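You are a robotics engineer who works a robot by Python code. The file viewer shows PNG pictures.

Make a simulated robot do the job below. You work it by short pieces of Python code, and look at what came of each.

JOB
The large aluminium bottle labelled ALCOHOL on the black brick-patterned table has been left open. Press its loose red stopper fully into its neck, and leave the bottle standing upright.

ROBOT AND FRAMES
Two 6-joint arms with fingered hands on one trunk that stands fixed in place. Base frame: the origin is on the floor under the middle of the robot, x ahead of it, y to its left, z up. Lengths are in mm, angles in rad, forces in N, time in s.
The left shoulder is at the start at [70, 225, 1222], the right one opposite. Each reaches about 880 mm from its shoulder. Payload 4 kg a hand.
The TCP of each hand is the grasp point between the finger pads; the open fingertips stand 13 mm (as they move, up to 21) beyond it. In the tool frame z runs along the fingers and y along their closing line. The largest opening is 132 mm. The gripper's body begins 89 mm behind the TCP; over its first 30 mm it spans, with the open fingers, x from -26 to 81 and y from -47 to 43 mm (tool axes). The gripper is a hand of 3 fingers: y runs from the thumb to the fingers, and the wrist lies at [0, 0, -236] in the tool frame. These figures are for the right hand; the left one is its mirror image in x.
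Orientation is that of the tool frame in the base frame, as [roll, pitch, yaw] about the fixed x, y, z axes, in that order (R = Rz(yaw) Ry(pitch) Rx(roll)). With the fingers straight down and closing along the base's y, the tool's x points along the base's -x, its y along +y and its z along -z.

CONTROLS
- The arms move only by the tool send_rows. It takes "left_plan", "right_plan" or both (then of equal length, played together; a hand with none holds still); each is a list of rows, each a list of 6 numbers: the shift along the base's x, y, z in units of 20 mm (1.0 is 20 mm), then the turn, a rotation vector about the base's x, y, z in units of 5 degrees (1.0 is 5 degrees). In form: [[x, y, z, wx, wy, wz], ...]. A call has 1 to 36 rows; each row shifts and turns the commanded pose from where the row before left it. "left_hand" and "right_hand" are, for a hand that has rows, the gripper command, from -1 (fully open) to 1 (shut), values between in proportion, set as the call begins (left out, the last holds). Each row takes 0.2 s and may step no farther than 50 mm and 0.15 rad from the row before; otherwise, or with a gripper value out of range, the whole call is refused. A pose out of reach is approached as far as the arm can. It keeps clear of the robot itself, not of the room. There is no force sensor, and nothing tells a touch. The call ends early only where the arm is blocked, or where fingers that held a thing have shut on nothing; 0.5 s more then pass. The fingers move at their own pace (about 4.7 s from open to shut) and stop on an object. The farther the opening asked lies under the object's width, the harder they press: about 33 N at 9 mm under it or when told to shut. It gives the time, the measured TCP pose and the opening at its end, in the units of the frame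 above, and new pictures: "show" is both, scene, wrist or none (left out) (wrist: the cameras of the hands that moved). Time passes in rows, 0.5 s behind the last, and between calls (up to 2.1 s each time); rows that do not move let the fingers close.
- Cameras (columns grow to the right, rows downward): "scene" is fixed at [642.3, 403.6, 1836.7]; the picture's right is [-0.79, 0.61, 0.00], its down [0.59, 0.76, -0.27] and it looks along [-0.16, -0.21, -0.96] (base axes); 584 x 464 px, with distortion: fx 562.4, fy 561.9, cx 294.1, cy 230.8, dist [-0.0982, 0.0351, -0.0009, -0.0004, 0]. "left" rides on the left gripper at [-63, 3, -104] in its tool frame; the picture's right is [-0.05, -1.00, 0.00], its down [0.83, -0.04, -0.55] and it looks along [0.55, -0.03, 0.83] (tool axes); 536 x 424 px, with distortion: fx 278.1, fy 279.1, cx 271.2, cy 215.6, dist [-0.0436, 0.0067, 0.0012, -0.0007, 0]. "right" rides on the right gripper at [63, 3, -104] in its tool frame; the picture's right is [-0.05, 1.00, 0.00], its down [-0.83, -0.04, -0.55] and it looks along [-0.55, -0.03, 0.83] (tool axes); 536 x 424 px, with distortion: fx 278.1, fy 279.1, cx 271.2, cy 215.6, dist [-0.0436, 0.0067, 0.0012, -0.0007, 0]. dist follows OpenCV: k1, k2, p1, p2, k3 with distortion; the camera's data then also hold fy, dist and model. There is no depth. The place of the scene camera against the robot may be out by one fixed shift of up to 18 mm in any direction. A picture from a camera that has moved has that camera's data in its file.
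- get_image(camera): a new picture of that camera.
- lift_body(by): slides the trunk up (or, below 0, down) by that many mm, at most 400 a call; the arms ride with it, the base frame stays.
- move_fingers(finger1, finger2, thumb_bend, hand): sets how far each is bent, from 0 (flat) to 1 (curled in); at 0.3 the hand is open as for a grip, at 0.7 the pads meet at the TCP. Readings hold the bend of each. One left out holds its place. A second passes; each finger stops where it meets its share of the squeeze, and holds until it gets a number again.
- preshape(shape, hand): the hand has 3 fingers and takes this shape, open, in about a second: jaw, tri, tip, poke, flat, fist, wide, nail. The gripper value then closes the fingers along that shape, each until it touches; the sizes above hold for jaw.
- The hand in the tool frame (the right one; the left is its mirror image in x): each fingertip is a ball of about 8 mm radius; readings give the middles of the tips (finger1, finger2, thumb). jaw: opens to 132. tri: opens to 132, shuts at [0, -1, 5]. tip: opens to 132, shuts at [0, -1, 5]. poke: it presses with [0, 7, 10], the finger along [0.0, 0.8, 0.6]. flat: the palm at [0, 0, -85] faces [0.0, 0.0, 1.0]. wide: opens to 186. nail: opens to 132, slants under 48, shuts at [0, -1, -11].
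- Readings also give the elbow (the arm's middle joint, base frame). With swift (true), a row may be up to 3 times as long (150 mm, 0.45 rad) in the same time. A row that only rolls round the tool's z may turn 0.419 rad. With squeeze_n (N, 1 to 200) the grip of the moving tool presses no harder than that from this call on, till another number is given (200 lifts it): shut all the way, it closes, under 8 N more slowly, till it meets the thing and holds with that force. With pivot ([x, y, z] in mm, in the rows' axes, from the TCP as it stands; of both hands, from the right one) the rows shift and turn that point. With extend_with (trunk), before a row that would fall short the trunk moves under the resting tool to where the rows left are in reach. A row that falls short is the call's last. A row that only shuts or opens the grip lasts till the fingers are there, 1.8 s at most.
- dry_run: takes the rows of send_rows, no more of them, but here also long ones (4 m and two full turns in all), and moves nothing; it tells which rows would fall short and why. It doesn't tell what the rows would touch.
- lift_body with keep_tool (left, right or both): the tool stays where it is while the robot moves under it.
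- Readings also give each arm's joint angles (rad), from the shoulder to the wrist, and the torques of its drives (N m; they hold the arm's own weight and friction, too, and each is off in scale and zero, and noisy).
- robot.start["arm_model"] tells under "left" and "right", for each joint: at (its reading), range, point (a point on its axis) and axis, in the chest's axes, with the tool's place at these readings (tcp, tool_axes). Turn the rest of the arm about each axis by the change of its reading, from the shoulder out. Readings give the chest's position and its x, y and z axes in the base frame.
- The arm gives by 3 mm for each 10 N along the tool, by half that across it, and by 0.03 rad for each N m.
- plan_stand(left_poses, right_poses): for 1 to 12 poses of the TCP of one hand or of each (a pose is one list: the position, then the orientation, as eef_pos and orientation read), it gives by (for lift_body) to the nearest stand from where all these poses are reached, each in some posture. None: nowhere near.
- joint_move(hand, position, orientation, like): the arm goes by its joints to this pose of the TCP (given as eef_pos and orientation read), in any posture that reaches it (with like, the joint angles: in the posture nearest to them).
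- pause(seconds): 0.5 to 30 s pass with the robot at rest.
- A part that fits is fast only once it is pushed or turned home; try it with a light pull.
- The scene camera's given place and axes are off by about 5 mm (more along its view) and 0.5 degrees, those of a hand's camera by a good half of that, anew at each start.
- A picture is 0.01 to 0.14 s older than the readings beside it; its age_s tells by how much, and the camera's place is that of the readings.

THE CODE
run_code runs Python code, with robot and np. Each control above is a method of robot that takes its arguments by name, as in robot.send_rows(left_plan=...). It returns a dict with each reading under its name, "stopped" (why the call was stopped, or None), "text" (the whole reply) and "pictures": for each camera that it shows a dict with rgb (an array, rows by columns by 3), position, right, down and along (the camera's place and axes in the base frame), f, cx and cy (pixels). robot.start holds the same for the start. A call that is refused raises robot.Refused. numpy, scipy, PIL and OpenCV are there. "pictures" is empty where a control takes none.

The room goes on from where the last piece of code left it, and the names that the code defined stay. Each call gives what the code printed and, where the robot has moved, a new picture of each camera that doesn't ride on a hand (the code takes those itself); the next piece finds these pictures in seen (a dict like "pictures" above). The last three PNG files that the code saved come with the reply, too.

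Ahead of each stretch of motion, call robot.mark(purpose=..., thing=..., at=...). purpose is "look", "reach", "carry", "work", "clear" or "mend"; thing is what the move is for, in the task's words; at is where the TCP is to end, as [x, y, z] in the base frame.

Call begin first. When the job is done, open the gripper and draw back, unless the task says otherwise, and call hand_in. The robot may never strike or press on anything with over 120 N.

Request:
begin()

```text
The code runs in /workdir/runs/start0.
time: 0.0
left_eef_pos: [547.9, 225.0, 1205.7]
left_orientation: [-3.141, -0.003, 3.141]
left_opening: 131.8
left_shape: jaw
left_bend: [0.3, 0.3, 0.3]
left_fingertips: [[-12.0, 73.5, 4.4], [12.0, 73.4, 4.8], [0.2, -74.9, 4.1]]
left_joint angles: [2.796, 0.0, 0.0, 1.52, 0.0, -1.258, 1.571]
left_joint torques: [15.47, 1.1, -0.34, -4.57, 0.02, -0.03, 0.17]
left_elbow: [206.9, 223.6, 1514.5]
right_eef_pos: [642.8, -82.2, 1112.3]
right_orientation: [-3.137, 0.003, 3.133]
right_opening: 131.8
right_shape: jaw
right_bend: [0.3, 0.3, 0.3]
right_fingertips: [[11.7, 74.4, 5.3], [-12.5, 73.5, 5.0], [-0.2, -75.3, 4.2]]
right_joint angles: [2.367, -0.288, 0.0, 1.066, 0.206, -1.265, -1.415]
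right_joint torques: [15.85, 3.17, -0.66, -5.46, 0.42, 0.01, 0.01]
right_elbow: [307.4, -132.9, 1422.2]
trunk travel left (down, up): [-755.0, 85.0]
chest position: [23.9, -0.3, 1220.4]
chest axes: [[0.9998, -0.0001, -0.0192], [0.0001, 1.0, -0.0001], [0.0192, 0.0001, 0.9998]]
at 0 s; pictures: scene
```

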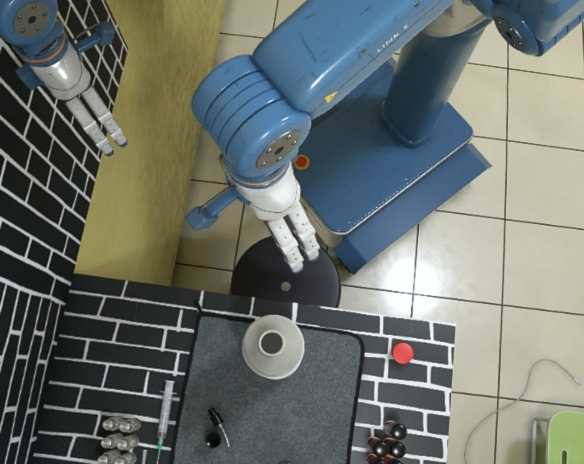

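```python
from PIL import Image
import cv2
print(robot.start.keys())
print(robot.start['text'])
print(robot.start['arm_model'])
def save(p,name,s=2):
    im=Image.fromarray(np.asarray(p['rgb']).astype(np.uint8)); im=im.resize((im.width*s,im.height*s),Image.LANCZOS); im.save(name)
P={}
for c in ['scene','left','right']:
    r=robot.get_image(camera=c)
    P[c]=r['pictures'][c]
    print(c,{k:v for k,v in P[c].items() if k!='rgb'})
    save(P[c],c+'.png')
```

```text
dict_keys(['stopped', 'text', 'time', 'left_eef_pos', 'left_orientation', 'left_opening', 'left_shape', 'left_bend', 'left_fingertips', 'left_joint angles', 'left_joint torques', 'left_elbow', 'right_eef_pos', 'right_orientation', 'right_opening', 'right_shape', 'right_bend', 'right_fingertips', 'right_joint angles', 'right_joint torques', 'right_elbow', 'trunk travel left (down, up)', 'chest position', 'chest axes', 'pictures', 'arm_model'])
time: 0.0
left_eef_pos: [547.9, 225.0, 1205.7]
left_orientation: [-3.141, -0.003, 3.141]
left_opening: 131.8
left_shape: jaw
left_bend: [0.3, 0.3, 0.3]
left_fingertips: [[-12.0, 73.5, 4.4], [12.0, 73.4, 4.8], [0.2, -74.9, 4.1]]
left_joint angles: [2.796, 0.0, 0.0, 1.52, 0.0, -1.258, 1.571]
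left_joint torques: [15.47, 1.1, -0.34, -4.57, 0.02, -0.03, 0.17]
left_elbow: [206.9, 223.6, 1514.5]
right_eef_pos: [642.8, -82.2, 1112.3]
right_orientation: [-3.137, 0.003, 3.133]
right_opening: 131.8
right_shape: jaw
right_bend: [0.3, 0.3, 0.3]
right_fingertips: [[11.7, 74.4, 5.3], [-12.5, 73.5, 5.0], [-0.2, -75.3, 4.2]]
right_joint angles: [2.367, -0.288, 0.0, 1.066, 0.206, -1.265, -1.415]
right_joint torques: [15.85, 3.17, -0.66, -5.46, 0.42, 0.01, 0.01]
right_elbow: [307.4, -132.9, 1422.2]
trunk travel left (down, up): [-755.0, 85.0]
chest position: [23.9, -0.3, 1220.4]
chest axes: [[0.9998, -0.0001, -0.0192], [0.0001, 1.0, -0.0001], [0.0192, 0.0001, 0.9998]]
{'left': {'at': [2.79637, 0.0, 0.0, 1.51966, 0.0, -1.25891, 1.5708], 'range': [[-1.15192, 2.96706], [-0.40143, 2.56563], [0.0, 0.0], [0.03491, 2.51327], [-2.86234, 2.86234], [-2.00713, 2.00713], [-3.00197, 3.00197]], 'point': [[46.5, 154.9, 1.4], [46.5, 224.9, 1.4], [77.5, 224.9, 93.0], [178.2, 224.9, 297.3], [284.1, 224.9, 298.6], [491.9, 224.9, 240.0], [493.9, 224.9, 185.1]], 'axis': [[0.0, -1.0, -0.0001], [-0.9473, 0.0, 0.3203], [0.0, 0.0, 0.0], [0.0, 1.0, 0.0], [-0.9624, 0.0, 0.2715], [0.0, -1.0, -0.0001], [-0.037, -0.0001, 0.9993]], 'slides': [False, False, False, False, False, False, False], 'tcp': [500.6, 225.0, 3.8], 'tool_axes': [[-0.9993, 0.0001, -0.037], [0.0001, 1.0, 0.0001], [0.037, 0.0001, -0.9993]]}, 'right': {'at': [2.36614, -0.28833, 0.0, 1.06605, 0.20647, -1.26571, -1.41476], 'range': [[-1.15192, 2.96706], [-0.40143, 2.56563], [0.0, 0.0], [0.03491, 2.51327], [-2.86234, 2.86234], [-2.00713, 2.00713], [-3.00197, 3.00197]], 'point': [[46.5, -155.1, 1.3], [46.5, -225.1, 1.3], [110.2, -197.5, 68.8], [280.5, -133.4, 205.7], [384.3, -111.9, 207.2], [590.4, -82.2, 150.3], [592.5, -82.4, 95.4]], 'axis':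 [[0.0, -1.0, -0.0001], [0.7274, 0.0, -0.6862], [0.0, 0.0, 0.0], [-0.1951, 0.9587, -0.2068], [0.9548, 0.1375, -0.2635], [0.145, -0.9894, 0.0093], [0.0395, -0.0036, -0.9992]], 'slides': [False, False, False, False, False, False, False], 'tcp': [599.7, -83.1, -85.8], 'tool_axes': [[-0.9992, 0.0102, -0.0395], [0.0103, 0.9999, -0.0032], [0.0395, -0.0036, -0.9992]]}}
scene {'position': array([ 642.3,  403.6, 1836.7]), 'right': array([-0.7937,  0.6083,  0.    ]), 'down': array([ 0.5858,  0.7644, -0.2693]), 'along': array([-0.1638, -0.2138, -0.9631]), 'f': 562.4, 'cx': 294.1, 'cy': 230.8, 'fy': 561.9, 'dist': array([-0.0982,  0.0351, -0.0009, -0.0004,  0.    ]), 'model': 'radial', 'age_s': 0.042}
left {'position': array([ 609.2,  229. , 1308.5]), 'right': array([ 5.160e-02, -9.987e-01, -9.000e-04]), 'down': array([-0.8299, -0.0435,  0.5562]), 'along': array([-0.5555, -0.0279, -0.831 ]), 'f': 278.1, 'cx': 271.2, 'cy': 215.6, 'fy': 279.1, 'dist': array([-0.0436,  0.0067,  0.0012, -0.0007,  0.    ]), 'model': 'radial', 'age_s': 0.035}
right {'position': array([ 581.3,  -78. , 1216. ]), 'right': array([ 0.0633,  0.998 , -0.003 ]), 'down': array([ 0.8299, -0.051 ,  0.5556]), 'along': array([ 0.5544, -0.0377, -0.8314]), 'f': 278.1, 'cx': 271.2, 'cy': 215.6, 'fy': 279.1, 'dist': array([-0.0436,  0.0067,  0.0012, -0.0007,  0.    ]), 'model': 'radial', 'age_s': 0.042}
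at 0 s; pictures: scene.png, left.png, right.png
```

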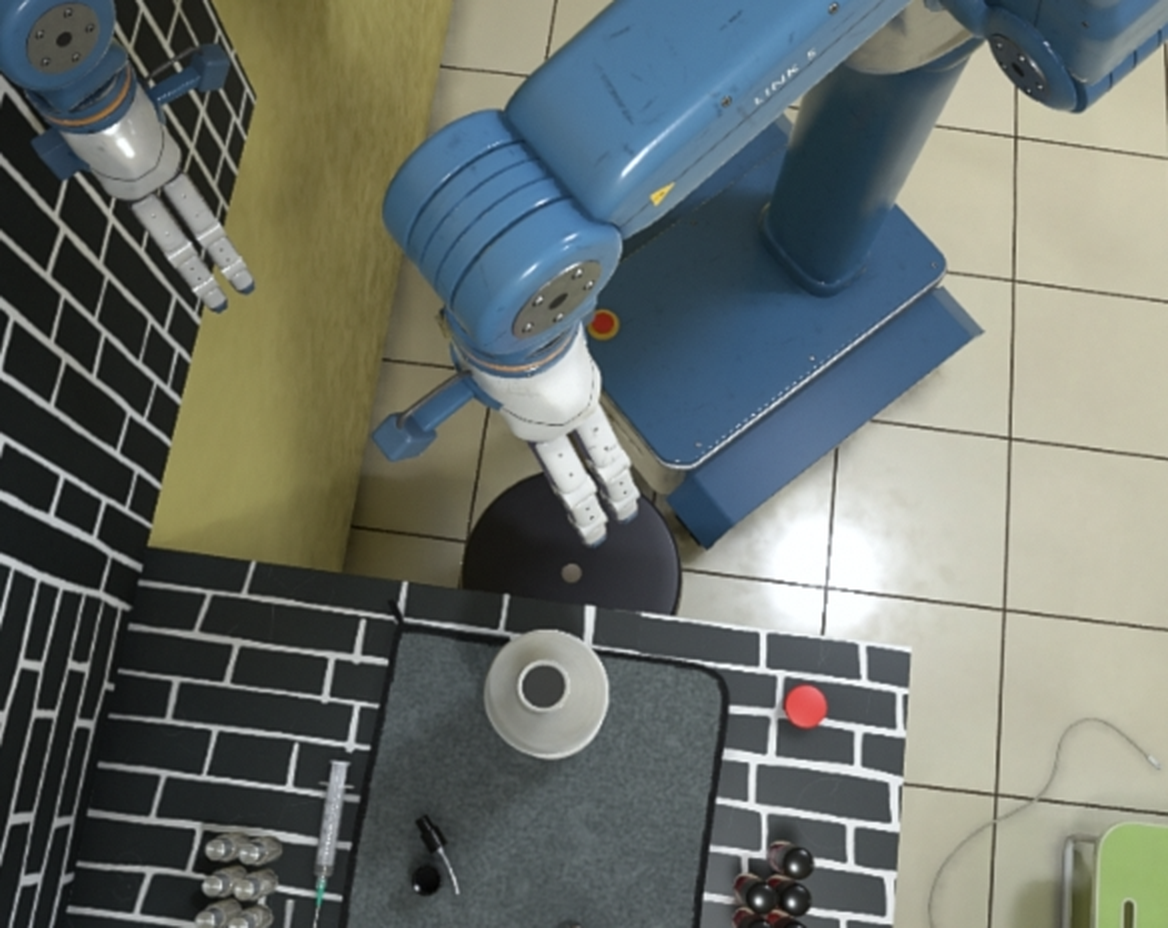

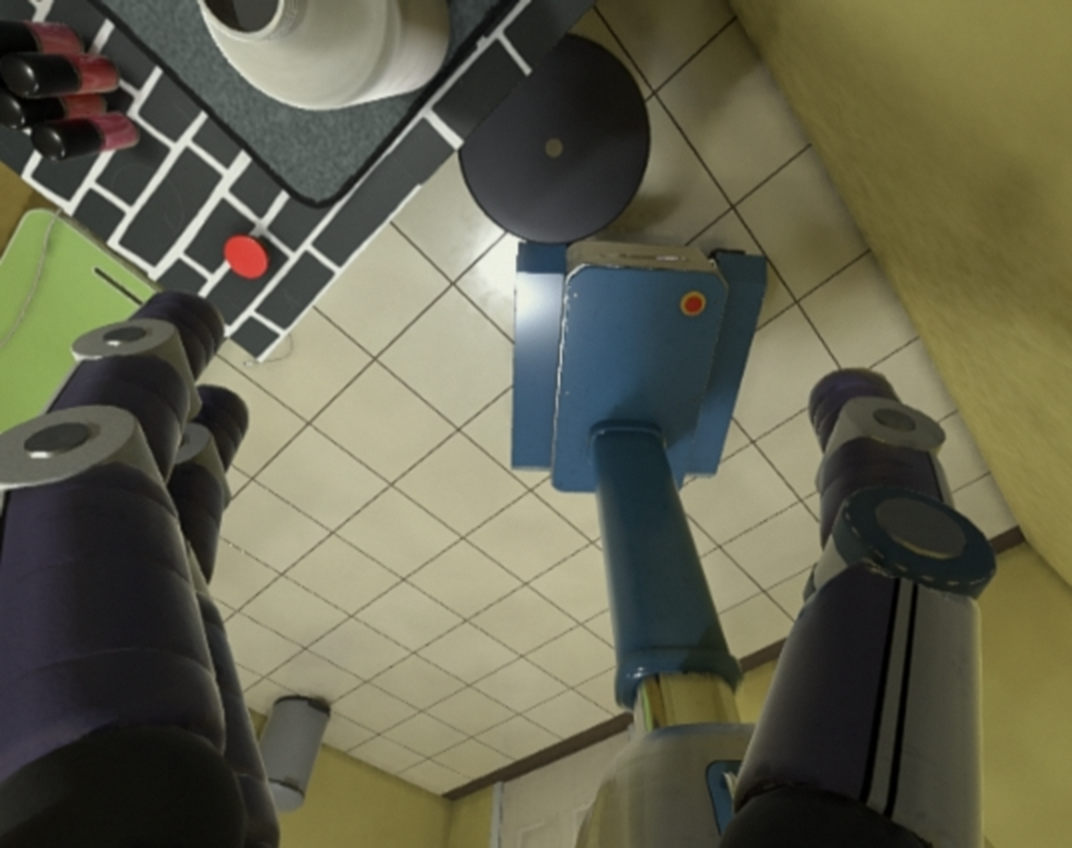

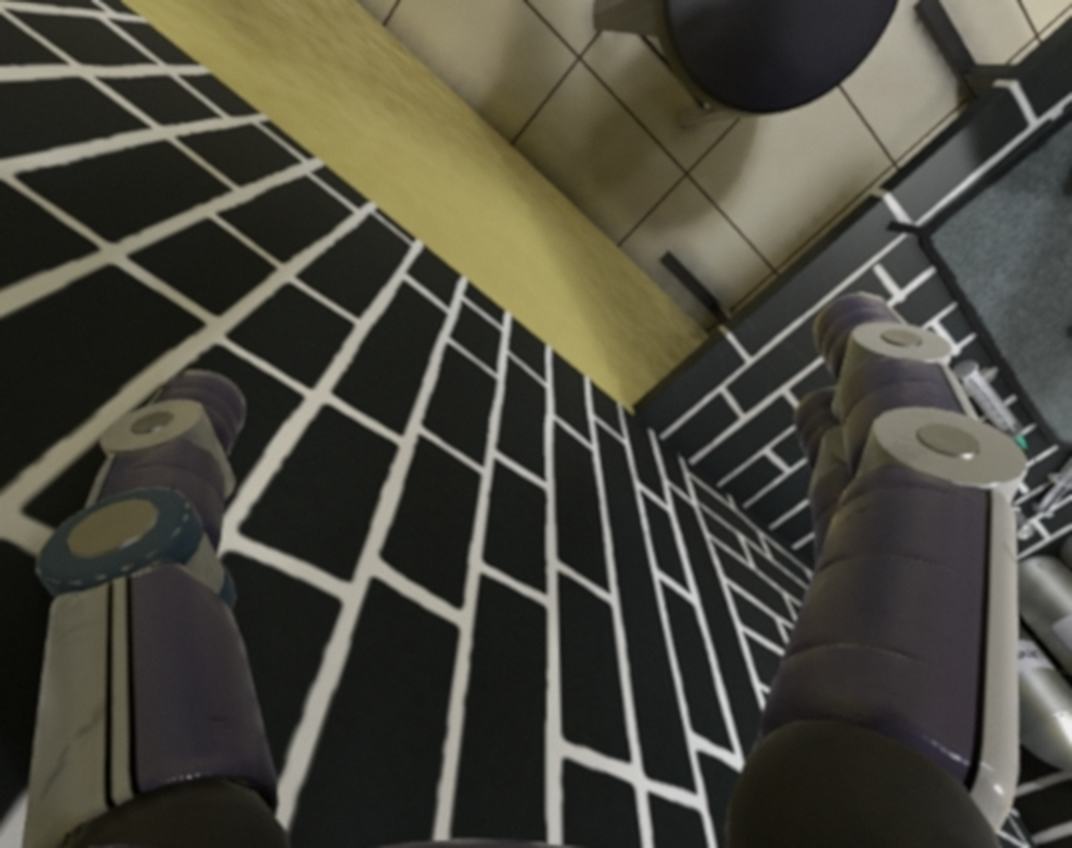

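```python
from scipy.spatial.transform import Rotation as Rot
def Kof(p): return np.array([[p['f'],0,p['cx']],[0,p['fy'],p['cy']],[0,0,1.]])
def Rof(p): return np.array([p['right'],p['down'],p['along']]).T
def ray(p,uv):
    x=cv2.undistortPoints(np.array([[uv]],float),Kof(p),np.array(p['dist']))[0,0]
    d=Rof(p)@np.array([x[0],x[1],1]); return np.array(p['position'],float),d/np.linalg.norm(d)
def proj(p,X):
    X=np.atleast_2d(np.array(X,float)); c=(X-p['position'])@Rof(p)
    return cv2.projectPoints(c,np.zeros(3),np.zeros(3),Kof(p),np.array(p['dist']))[0][:,0]
def tri(*rs):
    A=np.zeros((3,3));b=np.zeros(3)
    for o,d in rs:
        M=np.eye(3)-np.outer(d,d);A+=M;b+=M@o
    X=np.linalg.solve(A,b)
    return X,[round(float(np.linalg.norm(np.cross(X-o,d))),1) for o,d in rs]
def onz(p,uv,z):
    o,d=ray(p,uv); return o+d*(z-o[2])/d[2]
def crop(p,box,name,s=8):
    im=Image.fromarray(np.asarray(p['rgb']).astype(np.uint8)).crop(box); im=im.resize((im.width*s,im.height*s),Image.BICUBIC); im.save(name)
S,L=P['scene'],P['left']
def h(u,v): return (u/2-.25,v/2-.25)
print('stopper',tri(ray(S,h(806,706)),ray(L,h(246,256))))
print('corner',tri(ray(S,h(911,647)),ray(L,h(262,361))))
print('mouth',tri(ray(S,h(544,686)),ray(L,h(240,0))))
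print('button',tri(ray(S,h(603,324)),ray(L,h(693,303))))
print('stool',tri(ray(S,h(571,573)),ray(L,h(554,148))))
crop(S,(230,300,470,420),'a.png',5)
crop(L,(0,0,280,200),'b.png',4)
crop(L,(95,100,155,160),'c.png',12)
```

```text
stopper (array([458.70358499, 474.75902224, 837.84743633]), [2.3, 2.3])
corner (array([344.23170986, 496.2825417 , 811.95728561]), [3.4, 3.4])
mouth (array([ 628.09151313,  339.14378736, 1061.11744337]), [2.9, 2.9])
button (array([233.97184998, -88.66191707, 283.20030112]), [8.8, 8.8])
stool (array([521.66374883, 211.23485451, 547.89562254]), [1.0, 1.0])
at 0 s; pictures: a.png, b.png, c.png
```

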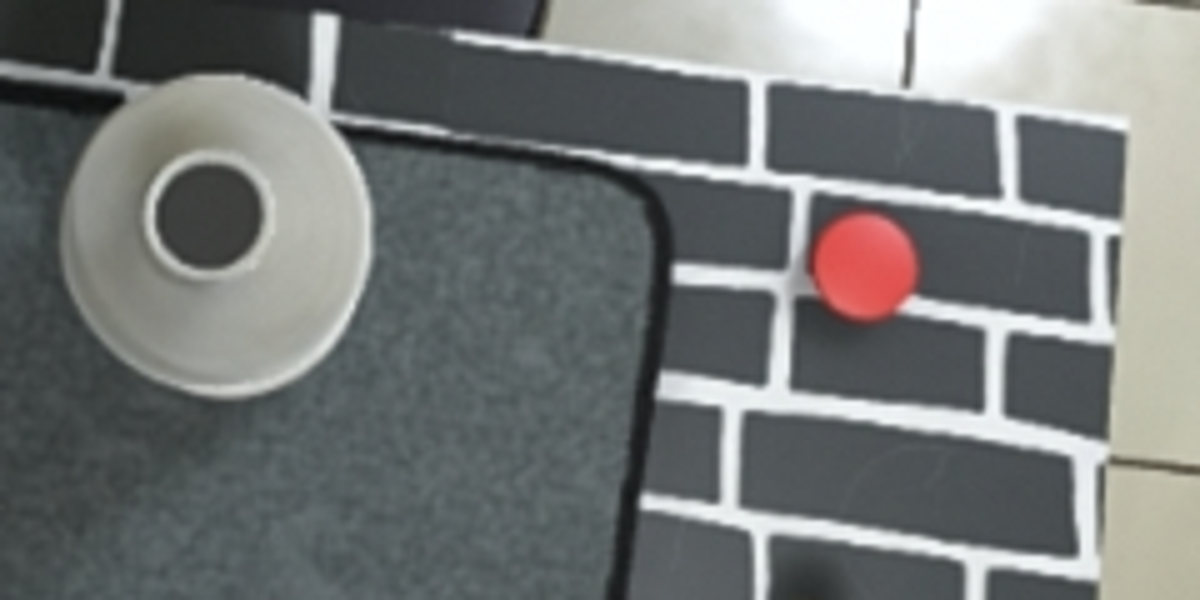

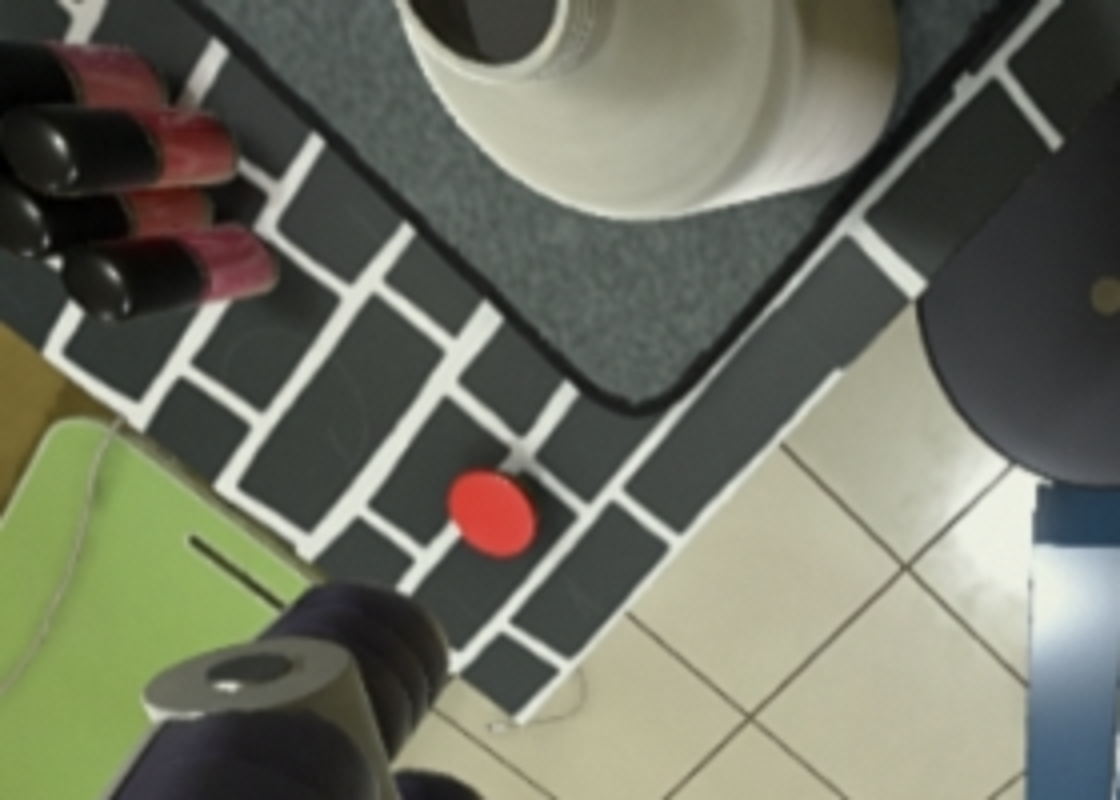

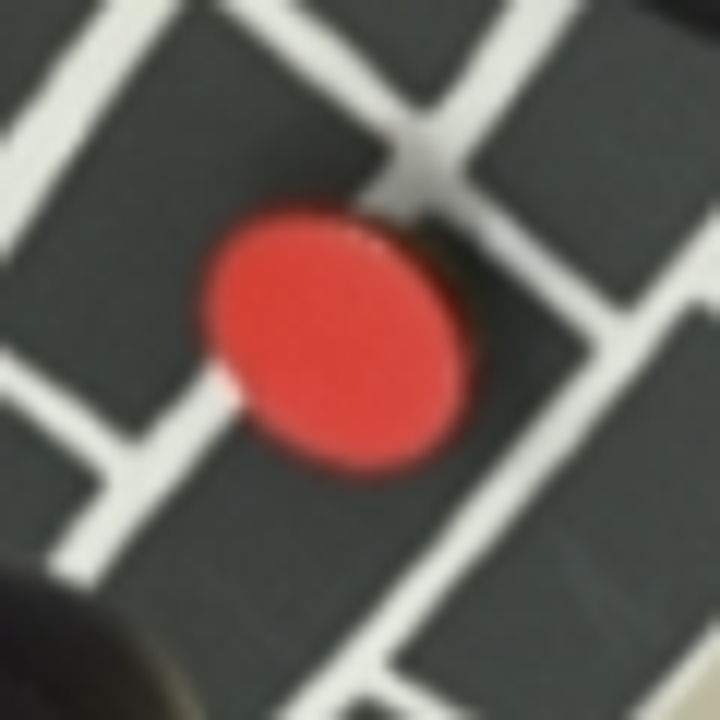

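```python
def ony(p,uv,y):
    o,d=ray(p,uv); return o+d*(y-o[1])/d[1]
print('bracket',ony(S,h(375,440),228),ony(S,h(405,435),228),ony(S,h(480,390),228), proj(S,L['position'])*2)
# table features
def sa(u,v): return (230+(u+.5)/5-.5,300+(v+.5)/5-.5)
def lb(u,v): return ((u+.5)/4-.5,(v+.5)/4-.5)
F=[(sa(1129,118),lb(522,724)),(sa(800,185),lb(590,510)),(sa(757,172),lb(614,488)),(sa(758,80),lb(678,542)),(sa(779,398),lb(447,368)),(sa(1010,208),lb(500,622)),(sa(1005,108),lb(567,665)),(sa(995,318),lb(425,560)),(sa(992,420),lb(357,508)),(sa(322,118),lb(850,225)),(sa(326,15),lb(922,292)),(sa(728,505),lb(368,283))]
for a,b in F: print(tri(ray(S,a),ray(L,b)))
print('polish',tri(ray(S,h(797,861)),ray(L,lb(95,287))))
def Rmat(rpy): return Rot.from_euler('xyz',rpy).as_matrix()
print(robot.dry_run(left_plan=[[(459-548)/20,(475-225)/20,(930-1206)/20,0,0,0],[0,0,-5,0,0,0],[0,0,15,0,0,0],[169/20,-136/20,0,0,0,0],[0,0,-4,0,0,0]])['text'])
```

```text
bracket [ 630.05385397  228.         1348.92779384] [ 616.89669244  228.         1330.50907116] [ 574.27633068  228.         1320.48997351] [[425.45870114 439.99855083]]
(array([344.84912468, 496.13891265, 814.89461876]), [3.4, 3.4])
(array([456.08662315, 439.52713884, 821.22022915]), [2.5, 2.5])
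(array([466.10886357, 426.50636993, 822.72980077]), [3.0, 3.0])
(array([444.50184283, 401.29096929, 824.35765578]), [2.4, 2.4])
(array([510.15268378, 492.97095348, 813.62562189]), [3.9, 3.9])
(array([401.00260631, 492.82546511, 819.13548219]), [2.6, 2.6])
(array([379.72049985, 464.90408744, 819.2208958 ]), [3.5, 3.5])
(array([431.36306759, 518.35862461, 823.33780156]), [2.3, 2.3])
(array([453.90747007, 544.74552055, 820.57815365]), [1.5, 1.5])
(array([575.39183864, 316.29866081, 835.12268661]), [0.3, 0.3])
(array([553.49068429, 288.87634939, 842.23355461]), [0.7, 0.7])
(array([546.71496192, 508.38712971, 829.73092086]), [1.2, 1.2])
polish (array([553.31550203, 558.93100332, 904.37970741]), [0.5, 0.5])
every row is in reach
left fingertips at the last pose, as now bent (base frame): [[637.0, 413.0, 1044.0], [613.0, 413.0, 1044.0], [625.0, 264.0, 1045.0]]
at 0 s; pictures: scene
```

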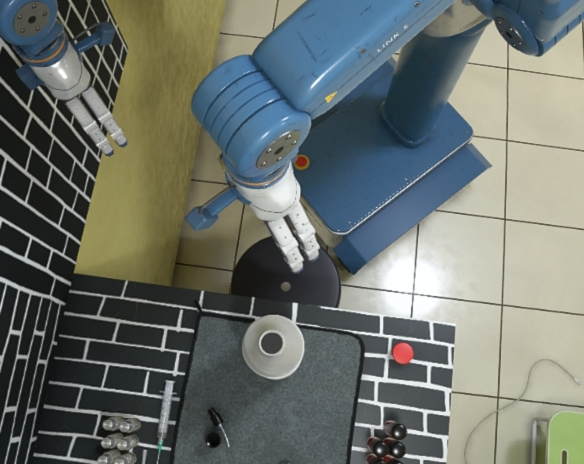

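```python
cur=np.array(robot.start['left_eef_pos'],float)
def rows_from(pts,start):
    pts=np.vstack([start,pts]); d=np.diff(pts,axis=0)/20
    return [list(map(float,x))+[0,0,0] for x in d]
def bez(ctrl,n):
    ctrl=np.array(ctrl,float)
    def ev(t):
        c=ctrl.copy()
        while len(c)>1: c=c[:-1]*(1-t)+c[1:]*t
        return c[0]
    T=np.linspace(0,1,400);Q=np.array([ev(t) for t in T]);s=np.r_[0,np.cumsum(np.linalg.norm(np.diff(Q,axis=0),axis=1))]
    u=np.linspace(0,1,n+1)[1:];u=(1-np.cos(np.pi*u))/2*0.7+0.3*u
    return np.array([np.interp(u*s[-1],s,Q[:,i]) for i in range(3)]).T
def show(r):
    for k in r:
        if k.startswith('left_') or k in('stopped','time','chest position'): print(k,r[k])
tgt=np.array([459,475,950.])
pts=bez([cur,[459,460,1170],tgt],14)
robot.mark(purpose='reach',thing='red stopper',at=tgt.tolist())
r1=robot.send_rows(left_plan=rows_from(pts,cur),left_hand=-0.15,show='both')
cur=tgt.copy()
show(r1); L1=r1['pictures']['left']; save(L1,'left.png')
```

```text
stopped None
time 4.0
left_eef_pos [455.6, 475.1, 950.9]
left_orientation [-3.137, -0.008, 3.14]
left_opening 75.7
left_shape jaw
left_bend [0.47, 0.47, 0.48]
left_fingertips [[-11.6, 46.0, 5.3], [11.4, 45.8, 4.8], [-0.9, -46.3, 4.8]]
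left_joint angles [2.742, 1.133, 0.0, 1.805, -1.236, -1.072, 1.808]
left_joint torques [10.77, -9.62, -0.4, -2.03, 0.05, -0.01, 0.15]
left_elbow [151.7, 518.2, 1336.1]
chest position [23.5, -0.2, 1220.4]
at 4 s; pictures: scene, left.png
```

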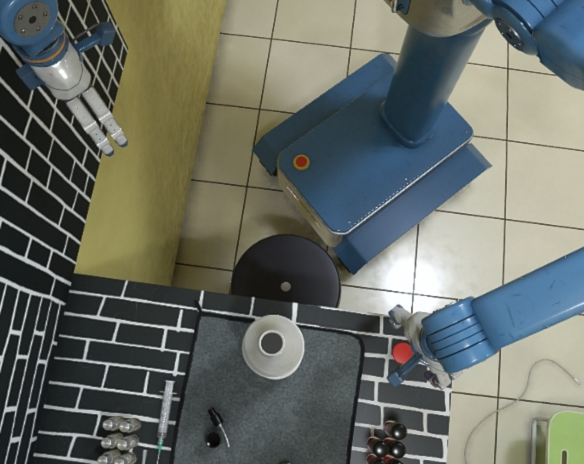

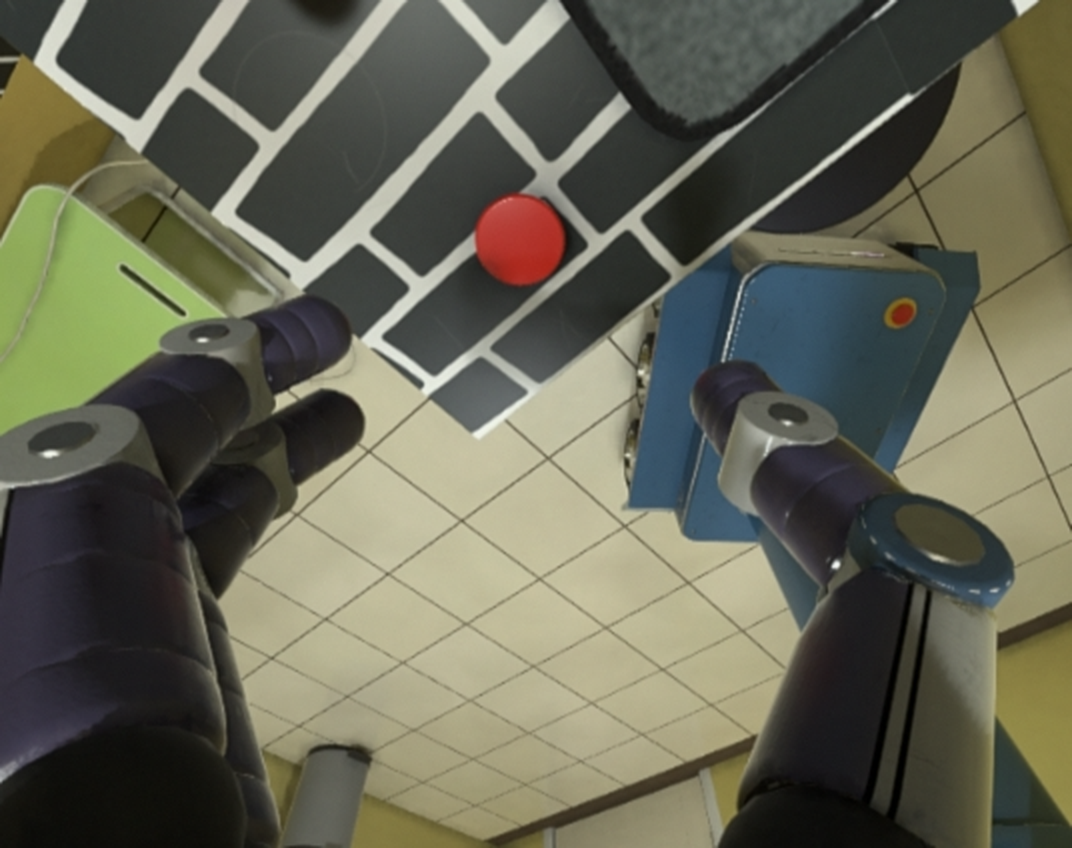

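```python
from scipy.optimize import least_squares
from scipy import ndimage as ndi
G=[h(476,438),h(595,240),h(633,220),h(678,273),h(484,101),h(484,350),h(535,389),h(415,284),h(365,237),None,None,None]
for (a,b),c in zip(F,G):
    if c: print(tri(ray(L1,c),ray(L,b)),tri(ray(L1,c),ray(S,a)))
def redcontour(p,near,thr=None):
    im=np.asarray(p['rgb']).astype(np.float32); m=im[...,0]-(im[...,1]+im[...,2])/2
    s=4; M=cv2.resize(m,None,fx=s,fy=s,interpolation=cv2.INTER_CUBIC)
    v=m[int(near[1]),int(near[0])]
    lab,n=ndi.label(M>(thr or v*.5)); k=lab[int(near[1]*s),int(near[0]*s)]
    c=max(cv2.findContours((lab==k).astype(np.uint8),cv2.RETR_EXTERNAL,cv2.CHAIN_APPROX_NONE)[0],key=len)[:,0]
    return (c+.5)/s-.5
cs=[redcontour(S,h(806,706)),redcontour(L,h(246,256)),redcontour(L1,h(520,240))]
es=[cv2.fitEllipse(c.astype(np.float32)) for c in cs];print(es)
X,e=tri(ray(L,es[1][0]),ray(L1,es[2][0]));print(X,e)
def circ(p,c,z):
    Q=np.array([onz(p,u,z) for u in c])[:,:2]
    r=least_squares(lambda x:np.linalg.norm(Q-x[:2],axis=1)-x[2],[*Q.mean(0),15],loss='soft_l1',f_scale=.3); return r.x.round(2),r.fun.std().round(2)
for p,c in zip([S,L,L1],cs): print(circ(p,c,X[2]))
crop(L1,(220,80,300,160),'a.png',10)
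```

```text
(array([337.29568334, 508.30931136, 795.01485312]), [0.4, 0.4]) (array([335.12850264, 502.69192199, 792.40691961]), [6.0, 6.0])
(array([449.93886066, 452.05856448, 793.58353814]), [0.1, 0.1]) (array([433.43660018, 443.2211024 , 723.35087233]), [2.2, 2.2])
(array([461.63337577, 436.73136831, 799.17991016]), [0.6, 0.6]) (array([449.46939797, 427.41583118, 746.6926121 ]), [0.3, 0.3])
(array([437.752492  , 411.66878168, 797.28175437]), [0.1, 0.1]) (array([427.71815133, 400.93875577, 759.90616021]), [1.8, 1.8])
(array([506.69276903, 504.24933484, 791.32755942]), [3.3, 3.3]) (array([503.3941656 , 498.88502407, 791.2493391 ]), [4.4, 4.4])
(array([395.9389231 , 502.84558574, 802.16662854]), [0.5, 0.5]) (array([393.05821009, 498.62223541, 796.82598603]), [4.7, 4.7])
(array([372.87222926, 476.31903331, 798.41449332]), [0.6, 0.6]) (array([365.8156998 , 470.8831252 , 784.17025941]), [5.5, 5.5])
(array([423.49904257, 537.01055781, 792.60651533]), [0.9, 0.9]) (array([435.35841692, 522.29858559, 834.33737026]), [7.0, 7.0])
(array([450.02548555, 554.84303197, 805.36808356]), [0.6, 0.6]) (array([459.01848089, 541.78496958, 846.46990357]), [2.0, 2.0])
[((402.3970642089844, 352.85302734375), (20.249753952026367, 21.304750442504883), 139.61944580078125), ((122.56470489501953, 127.84487915039062), (18.082836151123047, 23.759706497192383), 133.17547607421875), ((259.4333190917969, 119.30181121826172), (43.979217529296875, 45.644683837890625), 144.96768188476562)]
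[454.48300256 486.49717662 816.94903868] [0.2, 0.2]
(array([453.08, 475.32,  18.55]), np.float64(0.2))
(array([453.92, 486.55,  18.65]), np.float64(0.21))
(array([453.9 , 486.47,  18.75]), np.float64(0.15))
at 4 s; pictures: a.png
```

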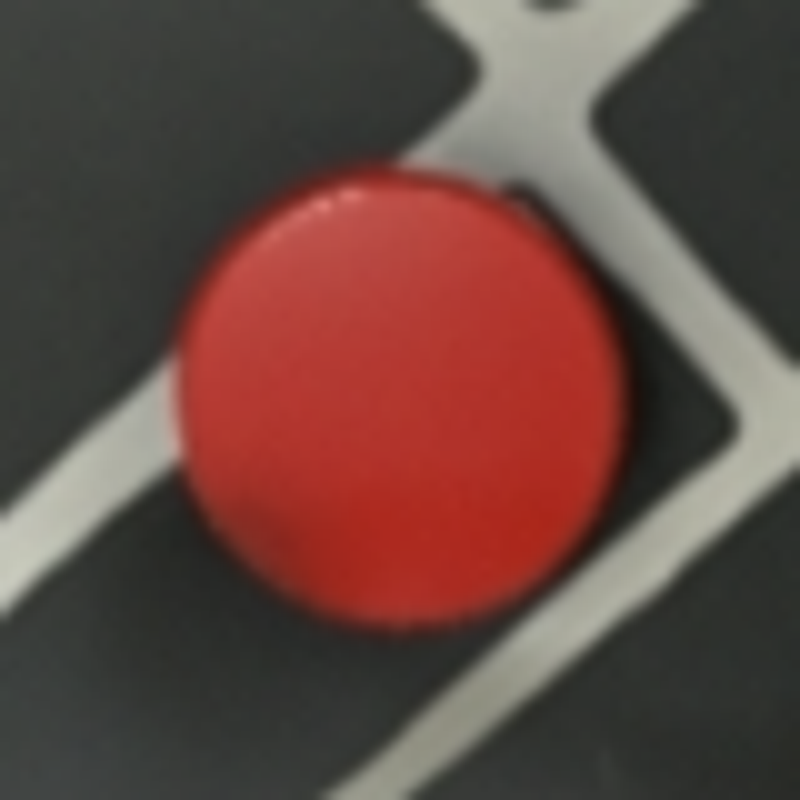

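```python
def ortho(p,z,x0,x1,y0,y1,st=0.5):
    xs=np.arange(x1,x0,-st);ys=np.arange(y1,y0,-st)
    XX,YY=np.meshgrid(xs,ys,indexing='ij')
    uv=proj(p,np.c_[XX.ravel(),YY.ravel(),np.full(XX.size,z)]).reshape(*XX.shape,2).astype(np.float32)
    return cv2.remap(np.asarray(p['rgb']).astype(np.uint8),uv[...,0],uv[...,1],cv2.INTER_CUBIC),XX,YY
for z in np.arange(788,808,1.5):
    a,XX,YY=ortho(L,z,400,520,430,540,1);b,_,_=ortho(L1,z,400,520,430,540,1)
    m=(np.hypot(XX-450,YY-490)>32)&(np.hypot(XX-456,YY-486)<60)
    print(z,np.corrcoef(a[...,1][m],cv2.GaussianBlur(b,(0,0),1)[...,1][m])[0,1].round(3))
a,_,_=ortho(L,797,400,510,430,540,.2);b,_,_=ortho(L1,797,400,510,430,540,.2)
Image.fromarray((255*(np.hstack([a,b])/255.)**.6).astype(np.uint8)).save('a.png')
```

```text
788.0 0.545
789.5 0.631
791.0 0.716
792.5 0.796
794.0 0.867
795.5 0.922
797.0 0.958
798.5 0.97
800.0 0.958
801.5 0.921
803.0 0.863
804.5 0.79
806.0 0.705
807.5 0.615
at 4 s; pictures: a.png
```

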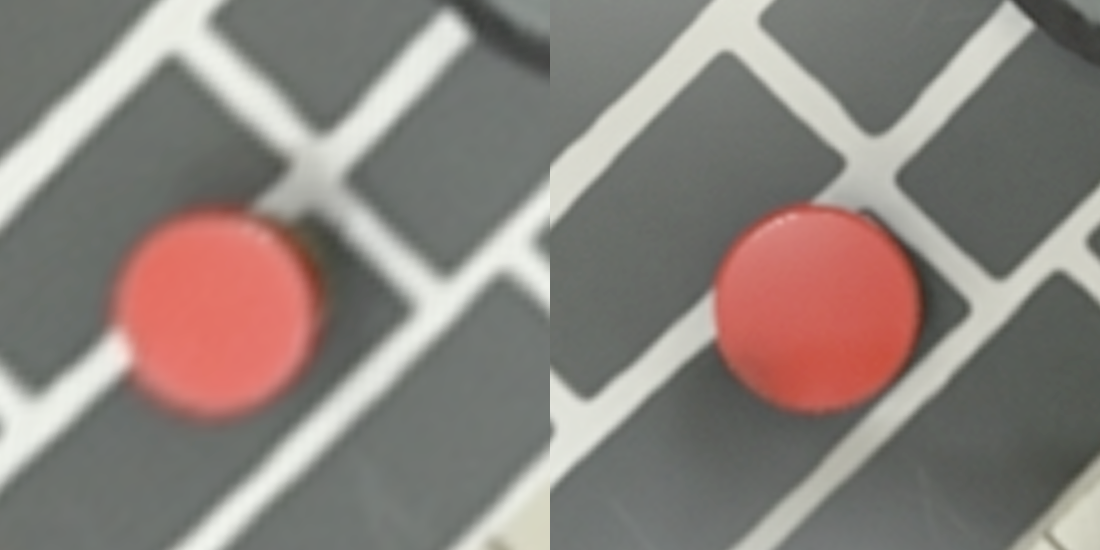

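```python
cur=np.array(r1['left_eef_pos'],float)
tgt=np.array([454,485.5,848.])
pts=bez([cur,[454,485.5,900],tgt],6)
robot.mark(purpose='reach',thing='red stopper',at=tgt.tolist())
r2=robot.send_rows(left_plan=rows_from(pts,cur),left_hand=0.15,show='wrist')
show(r2); L2=r2['pictures']['left']; save(L2,'left.png')
def tips(r): return np.array(r['left_eef_pos'])+np.array(r['left_fingertips'])@Rmat(r['left_orientation']).T
def sphere_outline(p,C,rad):
    d=C-p['position'];D=np.linalg.norm(d);d=d/D;a=np.cross(d,[0,1,0.1]);a/=np.linalg.norm(a);b=np.cross(d,a)
    t=np.linspace(0,2*np.pi,60);rr=rad*D/np.sqrt(D*D-rad*rad)
    return C+rr*(np.outer(np.cos(t),a)+np.outer(np.sin(t),b))
def ring(c,rad,n=90):
    t=np.linspace(0,2*np.pi,n);return np.array(c)+rad*np.c_[np.cos(t),np.sin(t),0*t]
def overlay(p,curves,box,name,s=4,g=0.7):
    im=np.asarray(p['rgb']).astype(np.uint8)[box[1]:box[3],box[0]:box[2]]
    im=(255*(im/255.)**g).astype(np.uint8)
    im=cv2.resize(im,None,fx=s,fy=s,interpolation=cv2.INTER_CUBIC)
    for c in curves:
        for u in (proj(p,c)-box[:2]+.5)*s-.5: cv2.circle(im,(int(round(u[0])),int(round(u[1]))),1,(0,255,0),-1)
    Image.fromarray(im).save(name)
overlay(L2,[sphere_outline(L2,C,8) for C in tips(r2)]+[ring([454,486.5,817],18.7)],(150,110,400,270),'a.png',5)
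overlay(L2,[],(200,110,330,230),'b.png',8)
c2=redcontour(L2,proj(L2,[454,486.5,817])[0])
for z in (813,815,817,819,821): print(z,circ(L,cs[1],z),circ(L1,cs[2],z),circ(L2,c2,z))
```

```text
stopped None
time 5.6
left_eef_pos [455.0, 485.5, 847.6]
left_orientation [-3.136, -0.01, 3.139]
left_opening 55.5
left_shape jaw
left_bend [0.53, 0.53, 0.53]
left_fingertips [[-12.0, 36.2, 4.7], [12.4, 35.6, 4.5], [-0.6, -37.3, 4.5]]
left_joint angles [2.339, 0.99, 0.0, 1.693, -1.098, -0.698, 1.719]
left_joint torques [14.11, -5.67, -0.34, -1.89, -0.04, -0.03, 0.21]
left_elbow [216.8, 495.2, 1323.1]
chest position [23.9, -0.3, 1220.4]
813 (array([452.67, 488.62,  18.8 ]), np.float64(0.21)) (array([452.83, 486.56,  19.07]), np.float64(0.15)) (array([450.61, 485.55,  19.51]), np.float64(0.15))
815 (array([453.31, 487.57,  18.73]), np.float64(0.21)) (array([453.37, 486.52,  18.91]), np.float64(0.15)) (array([451.6 , 485.62,  19.23]), np.float64(0.15))
817 (array([453.94, 486.52,  18.65]), np.float64(0.21)) (array([453.91, 486.47,  18.75]), np.float64(0.15)) (array([452.58, 485.69,  18.94]), np.float64(0.15))
819 (array([454.57, 485.47,  18.58]), np.float64(0.21)) (array([454.45, 486.43,  18.59]), np.float64(0.15)) (array([453.57, 485.76,  18.65]), np.float64(0.15))
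821 (array([455.2 , 484.43,  18.5 ]), np.float64(0.21)) (array([454.99, 486.39,  18.43]), np.float64(0.15)) (array([454.55, 485.82,  18.36]), np.float64(0.14))
at 6 s; pictures: scene, left.png, a.png, b.png
```

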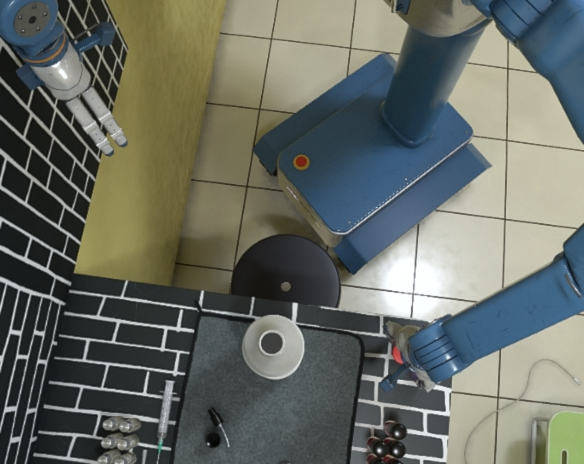

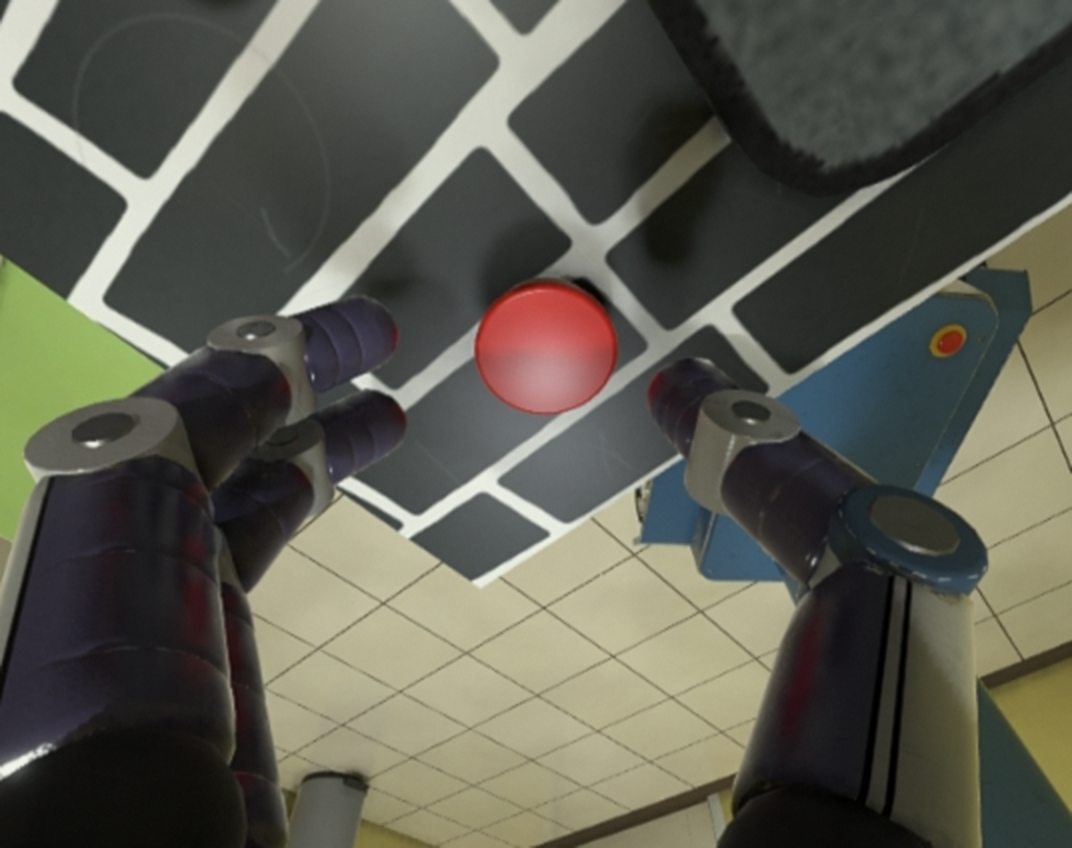

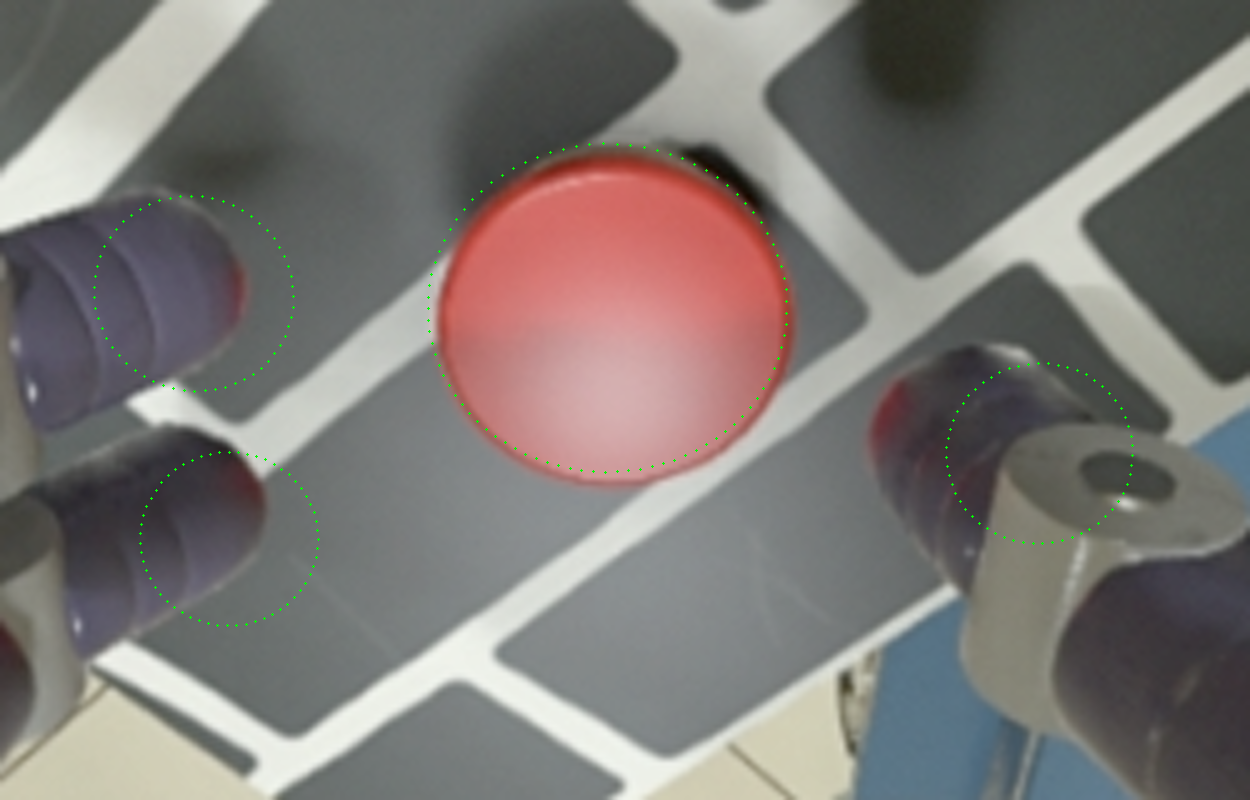

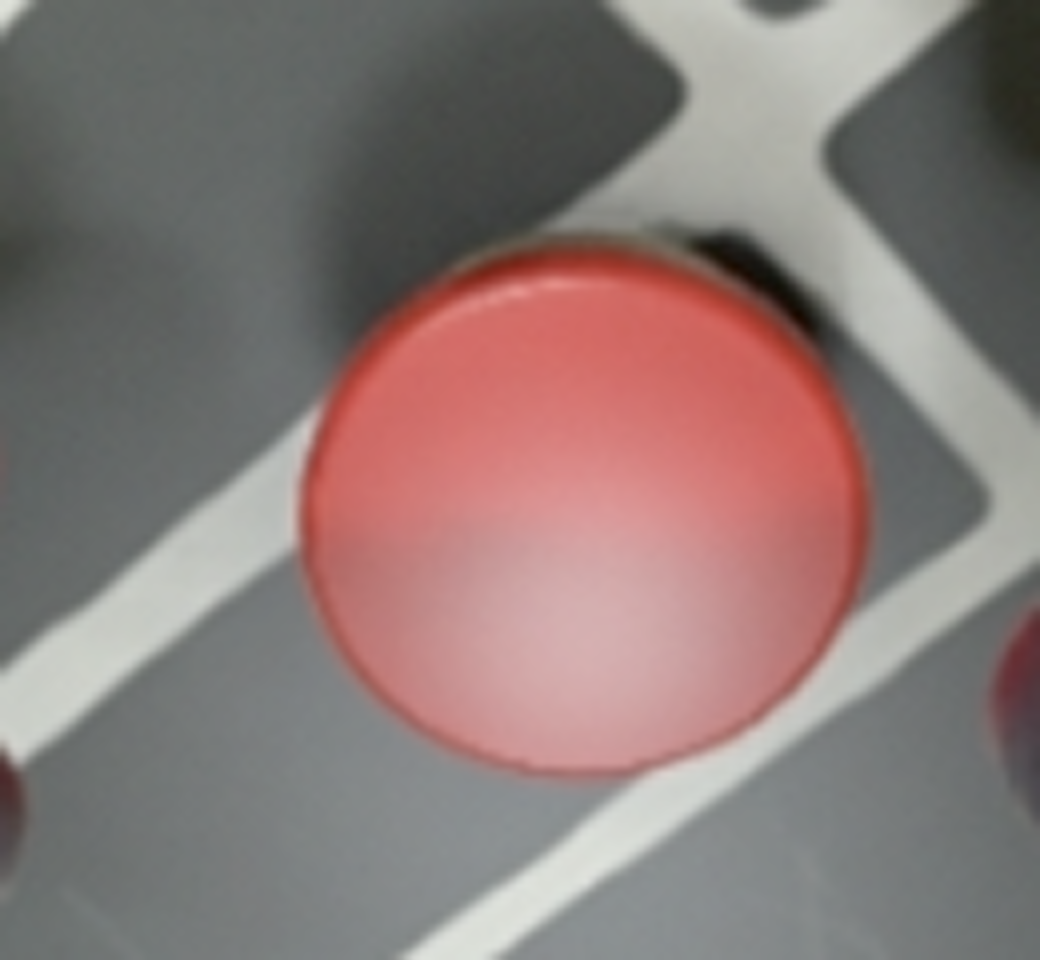

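```python
r0=robot.start
ims=[]
for p,r in ((L,r0),(L1,r1),(L2,r2)):
    row=[]
    for C in tips(r):
        u=proj(p,C+[0,5,0])[0].round().astype(int); box=(u[0]-32,u[1]-32,u[0]+32,u[1]+32)
        overlay(p,[sphere_outline(p,C+[1.5,5,0],8)],box,'t.png',6); row.append(np.array(Image.open('t.png'))); print(box)
    ims.append(np.hstack(row))
Image.fromarray(np.vstack(ims)).save('a.png')
import os; os.remove('t.png')
```

```text
(np.int64(56), np.int64(131), np.int64(120), np.int64(195))
(np.int64(72), np.int64(179), np.int64(136), np.int64(243))
(np.int64(394), np.int64(172), np.int64(458), np.int64(236))
(np.int64(127), np.int64(135), np.int64(191), np.int64(199))
(np.int64(135), np.int64(181), np.int64(199), np.int64(245))
(np.int64(335), np.int64(167), np.int64(399), np.int64(231))
(np.int64(145), np.int64(136), np.int64(209), np.int64(200))
(np.int64(153), np.int64(185), np.int64(217), np.int64(249))
(np.int64(314), np.int64(168), np.int64(378), np.int64(232))
at 6 s; pictures: a.png
```

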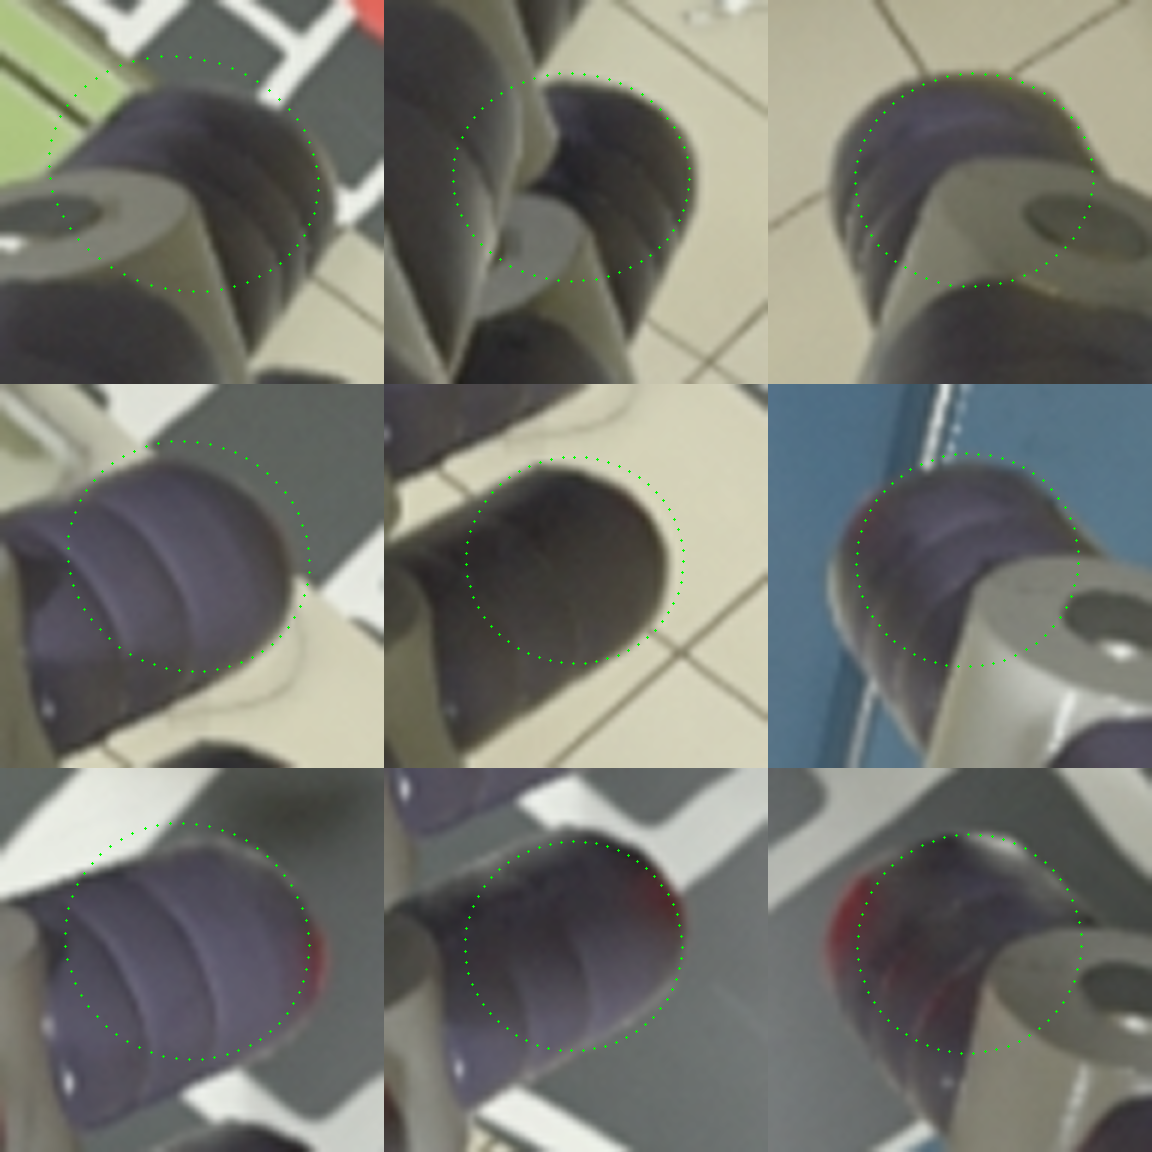

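```python
for z in np.arange(796,804,1.):
    a,XX,YY=ortho(L2,z,400,520,430,540,1);b,_,_=ortho(L1,z,400,520,430,540,1)
    m=(np.hypot(XX-445,YY-487)>30)&(np.hypot(XX-456,YY-486)<60)&(XX>465)
    print(z,np.corrcoef(a[...,1][m],b[...,1][m])[0,1].round(3))
OFF=np.array([1,5.7,0])
cur=np.array(r2['left_eef_pos'],float)
tgt=np.array([453.2,479.4,824.8])
pts=bez([cur,[453.2,479.4,838],tgt],3)
robot.mark(purpose='reach',thing='red stopper',at=tgt.tolist())
r3=robot.send_rows(left_plan=rows_from(pts,cur),show='wrist')
show(r3); L3=r3['pictures']['left']
c3=redcontour(L3,proj(L3,[462,486.5,820])[0])
for z in (817,819,821,823): print(z,circ(L1,cs[2],z),circ(L2,c2,z),circ(L3,c3,z))
overlay(L3,[sphere_outline(L3,C+OFF,8) for C in tips(r3)]+[ring([454,485.8,819.5],18.6)],(150,110,400,270),'a.png',5)
```

```text
796.0 0.751
797.0 0.758
798.0 0.766
799.0 0.773
800.0 0.78
801.0 0.789
802.0 0.796
803.0 0.804
stopped None
time 6.6
left_eef_pos [450.6, 479.3, 824.2]
left_orientation [-3.134, -0.01, 3.141]
left_opening 55.5
left_shape jaw
left_bend [0.53, 0.53, 0.53]
left_fingertips [[-12.0, 36.2, 4.7], [12.4, 35.6, 4.5], [-0.6, -37.3, 4.5]]
left_joint angles [2.255, 0.946, 0.0, 1.686, -1.063, -0.611, 1.721]
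left_joint torques [14.6, -5.26, -0.36, -1.96, -0.02, -0.01, 0.17]
left_elbow [233.4, 485.7, 1318.0]
chest position [23.8, -0.2, 1220.4]
817 (array([453.91, 486.47,  18.75]), np.float64(0.15)) (array([452.58, 485.69,  18.94]), np.float64(0.15)) (array([452.62, 485.57,  18.74]), np.float64(0.21))
819 (array([454.45, 486.43,  18.59]), np.float64(0.15)) (array([453.57, 485.76,  18.65]), np.float64(0.15)) (array([453.75, 485.54,  18.39]), np.float64(0.21))
821 (array([454.99, 486.39,  18.43]), np.float64(0.15)) (array([454.55, 485.82,  18.36]), np.float64(0.14)) (array([454.88, 485.51,  18.05]), np.float64(0.21))
823 (array([455.54, 486.34,  18.28]), np.float64(0.15)) (array([455.54, 485.89,  18.08]), np.float64(0.14)) (array([456.01, 485.49,  17.7 ]), np.float64(0.2))
at 7 s; pictures: scene, a.png
```

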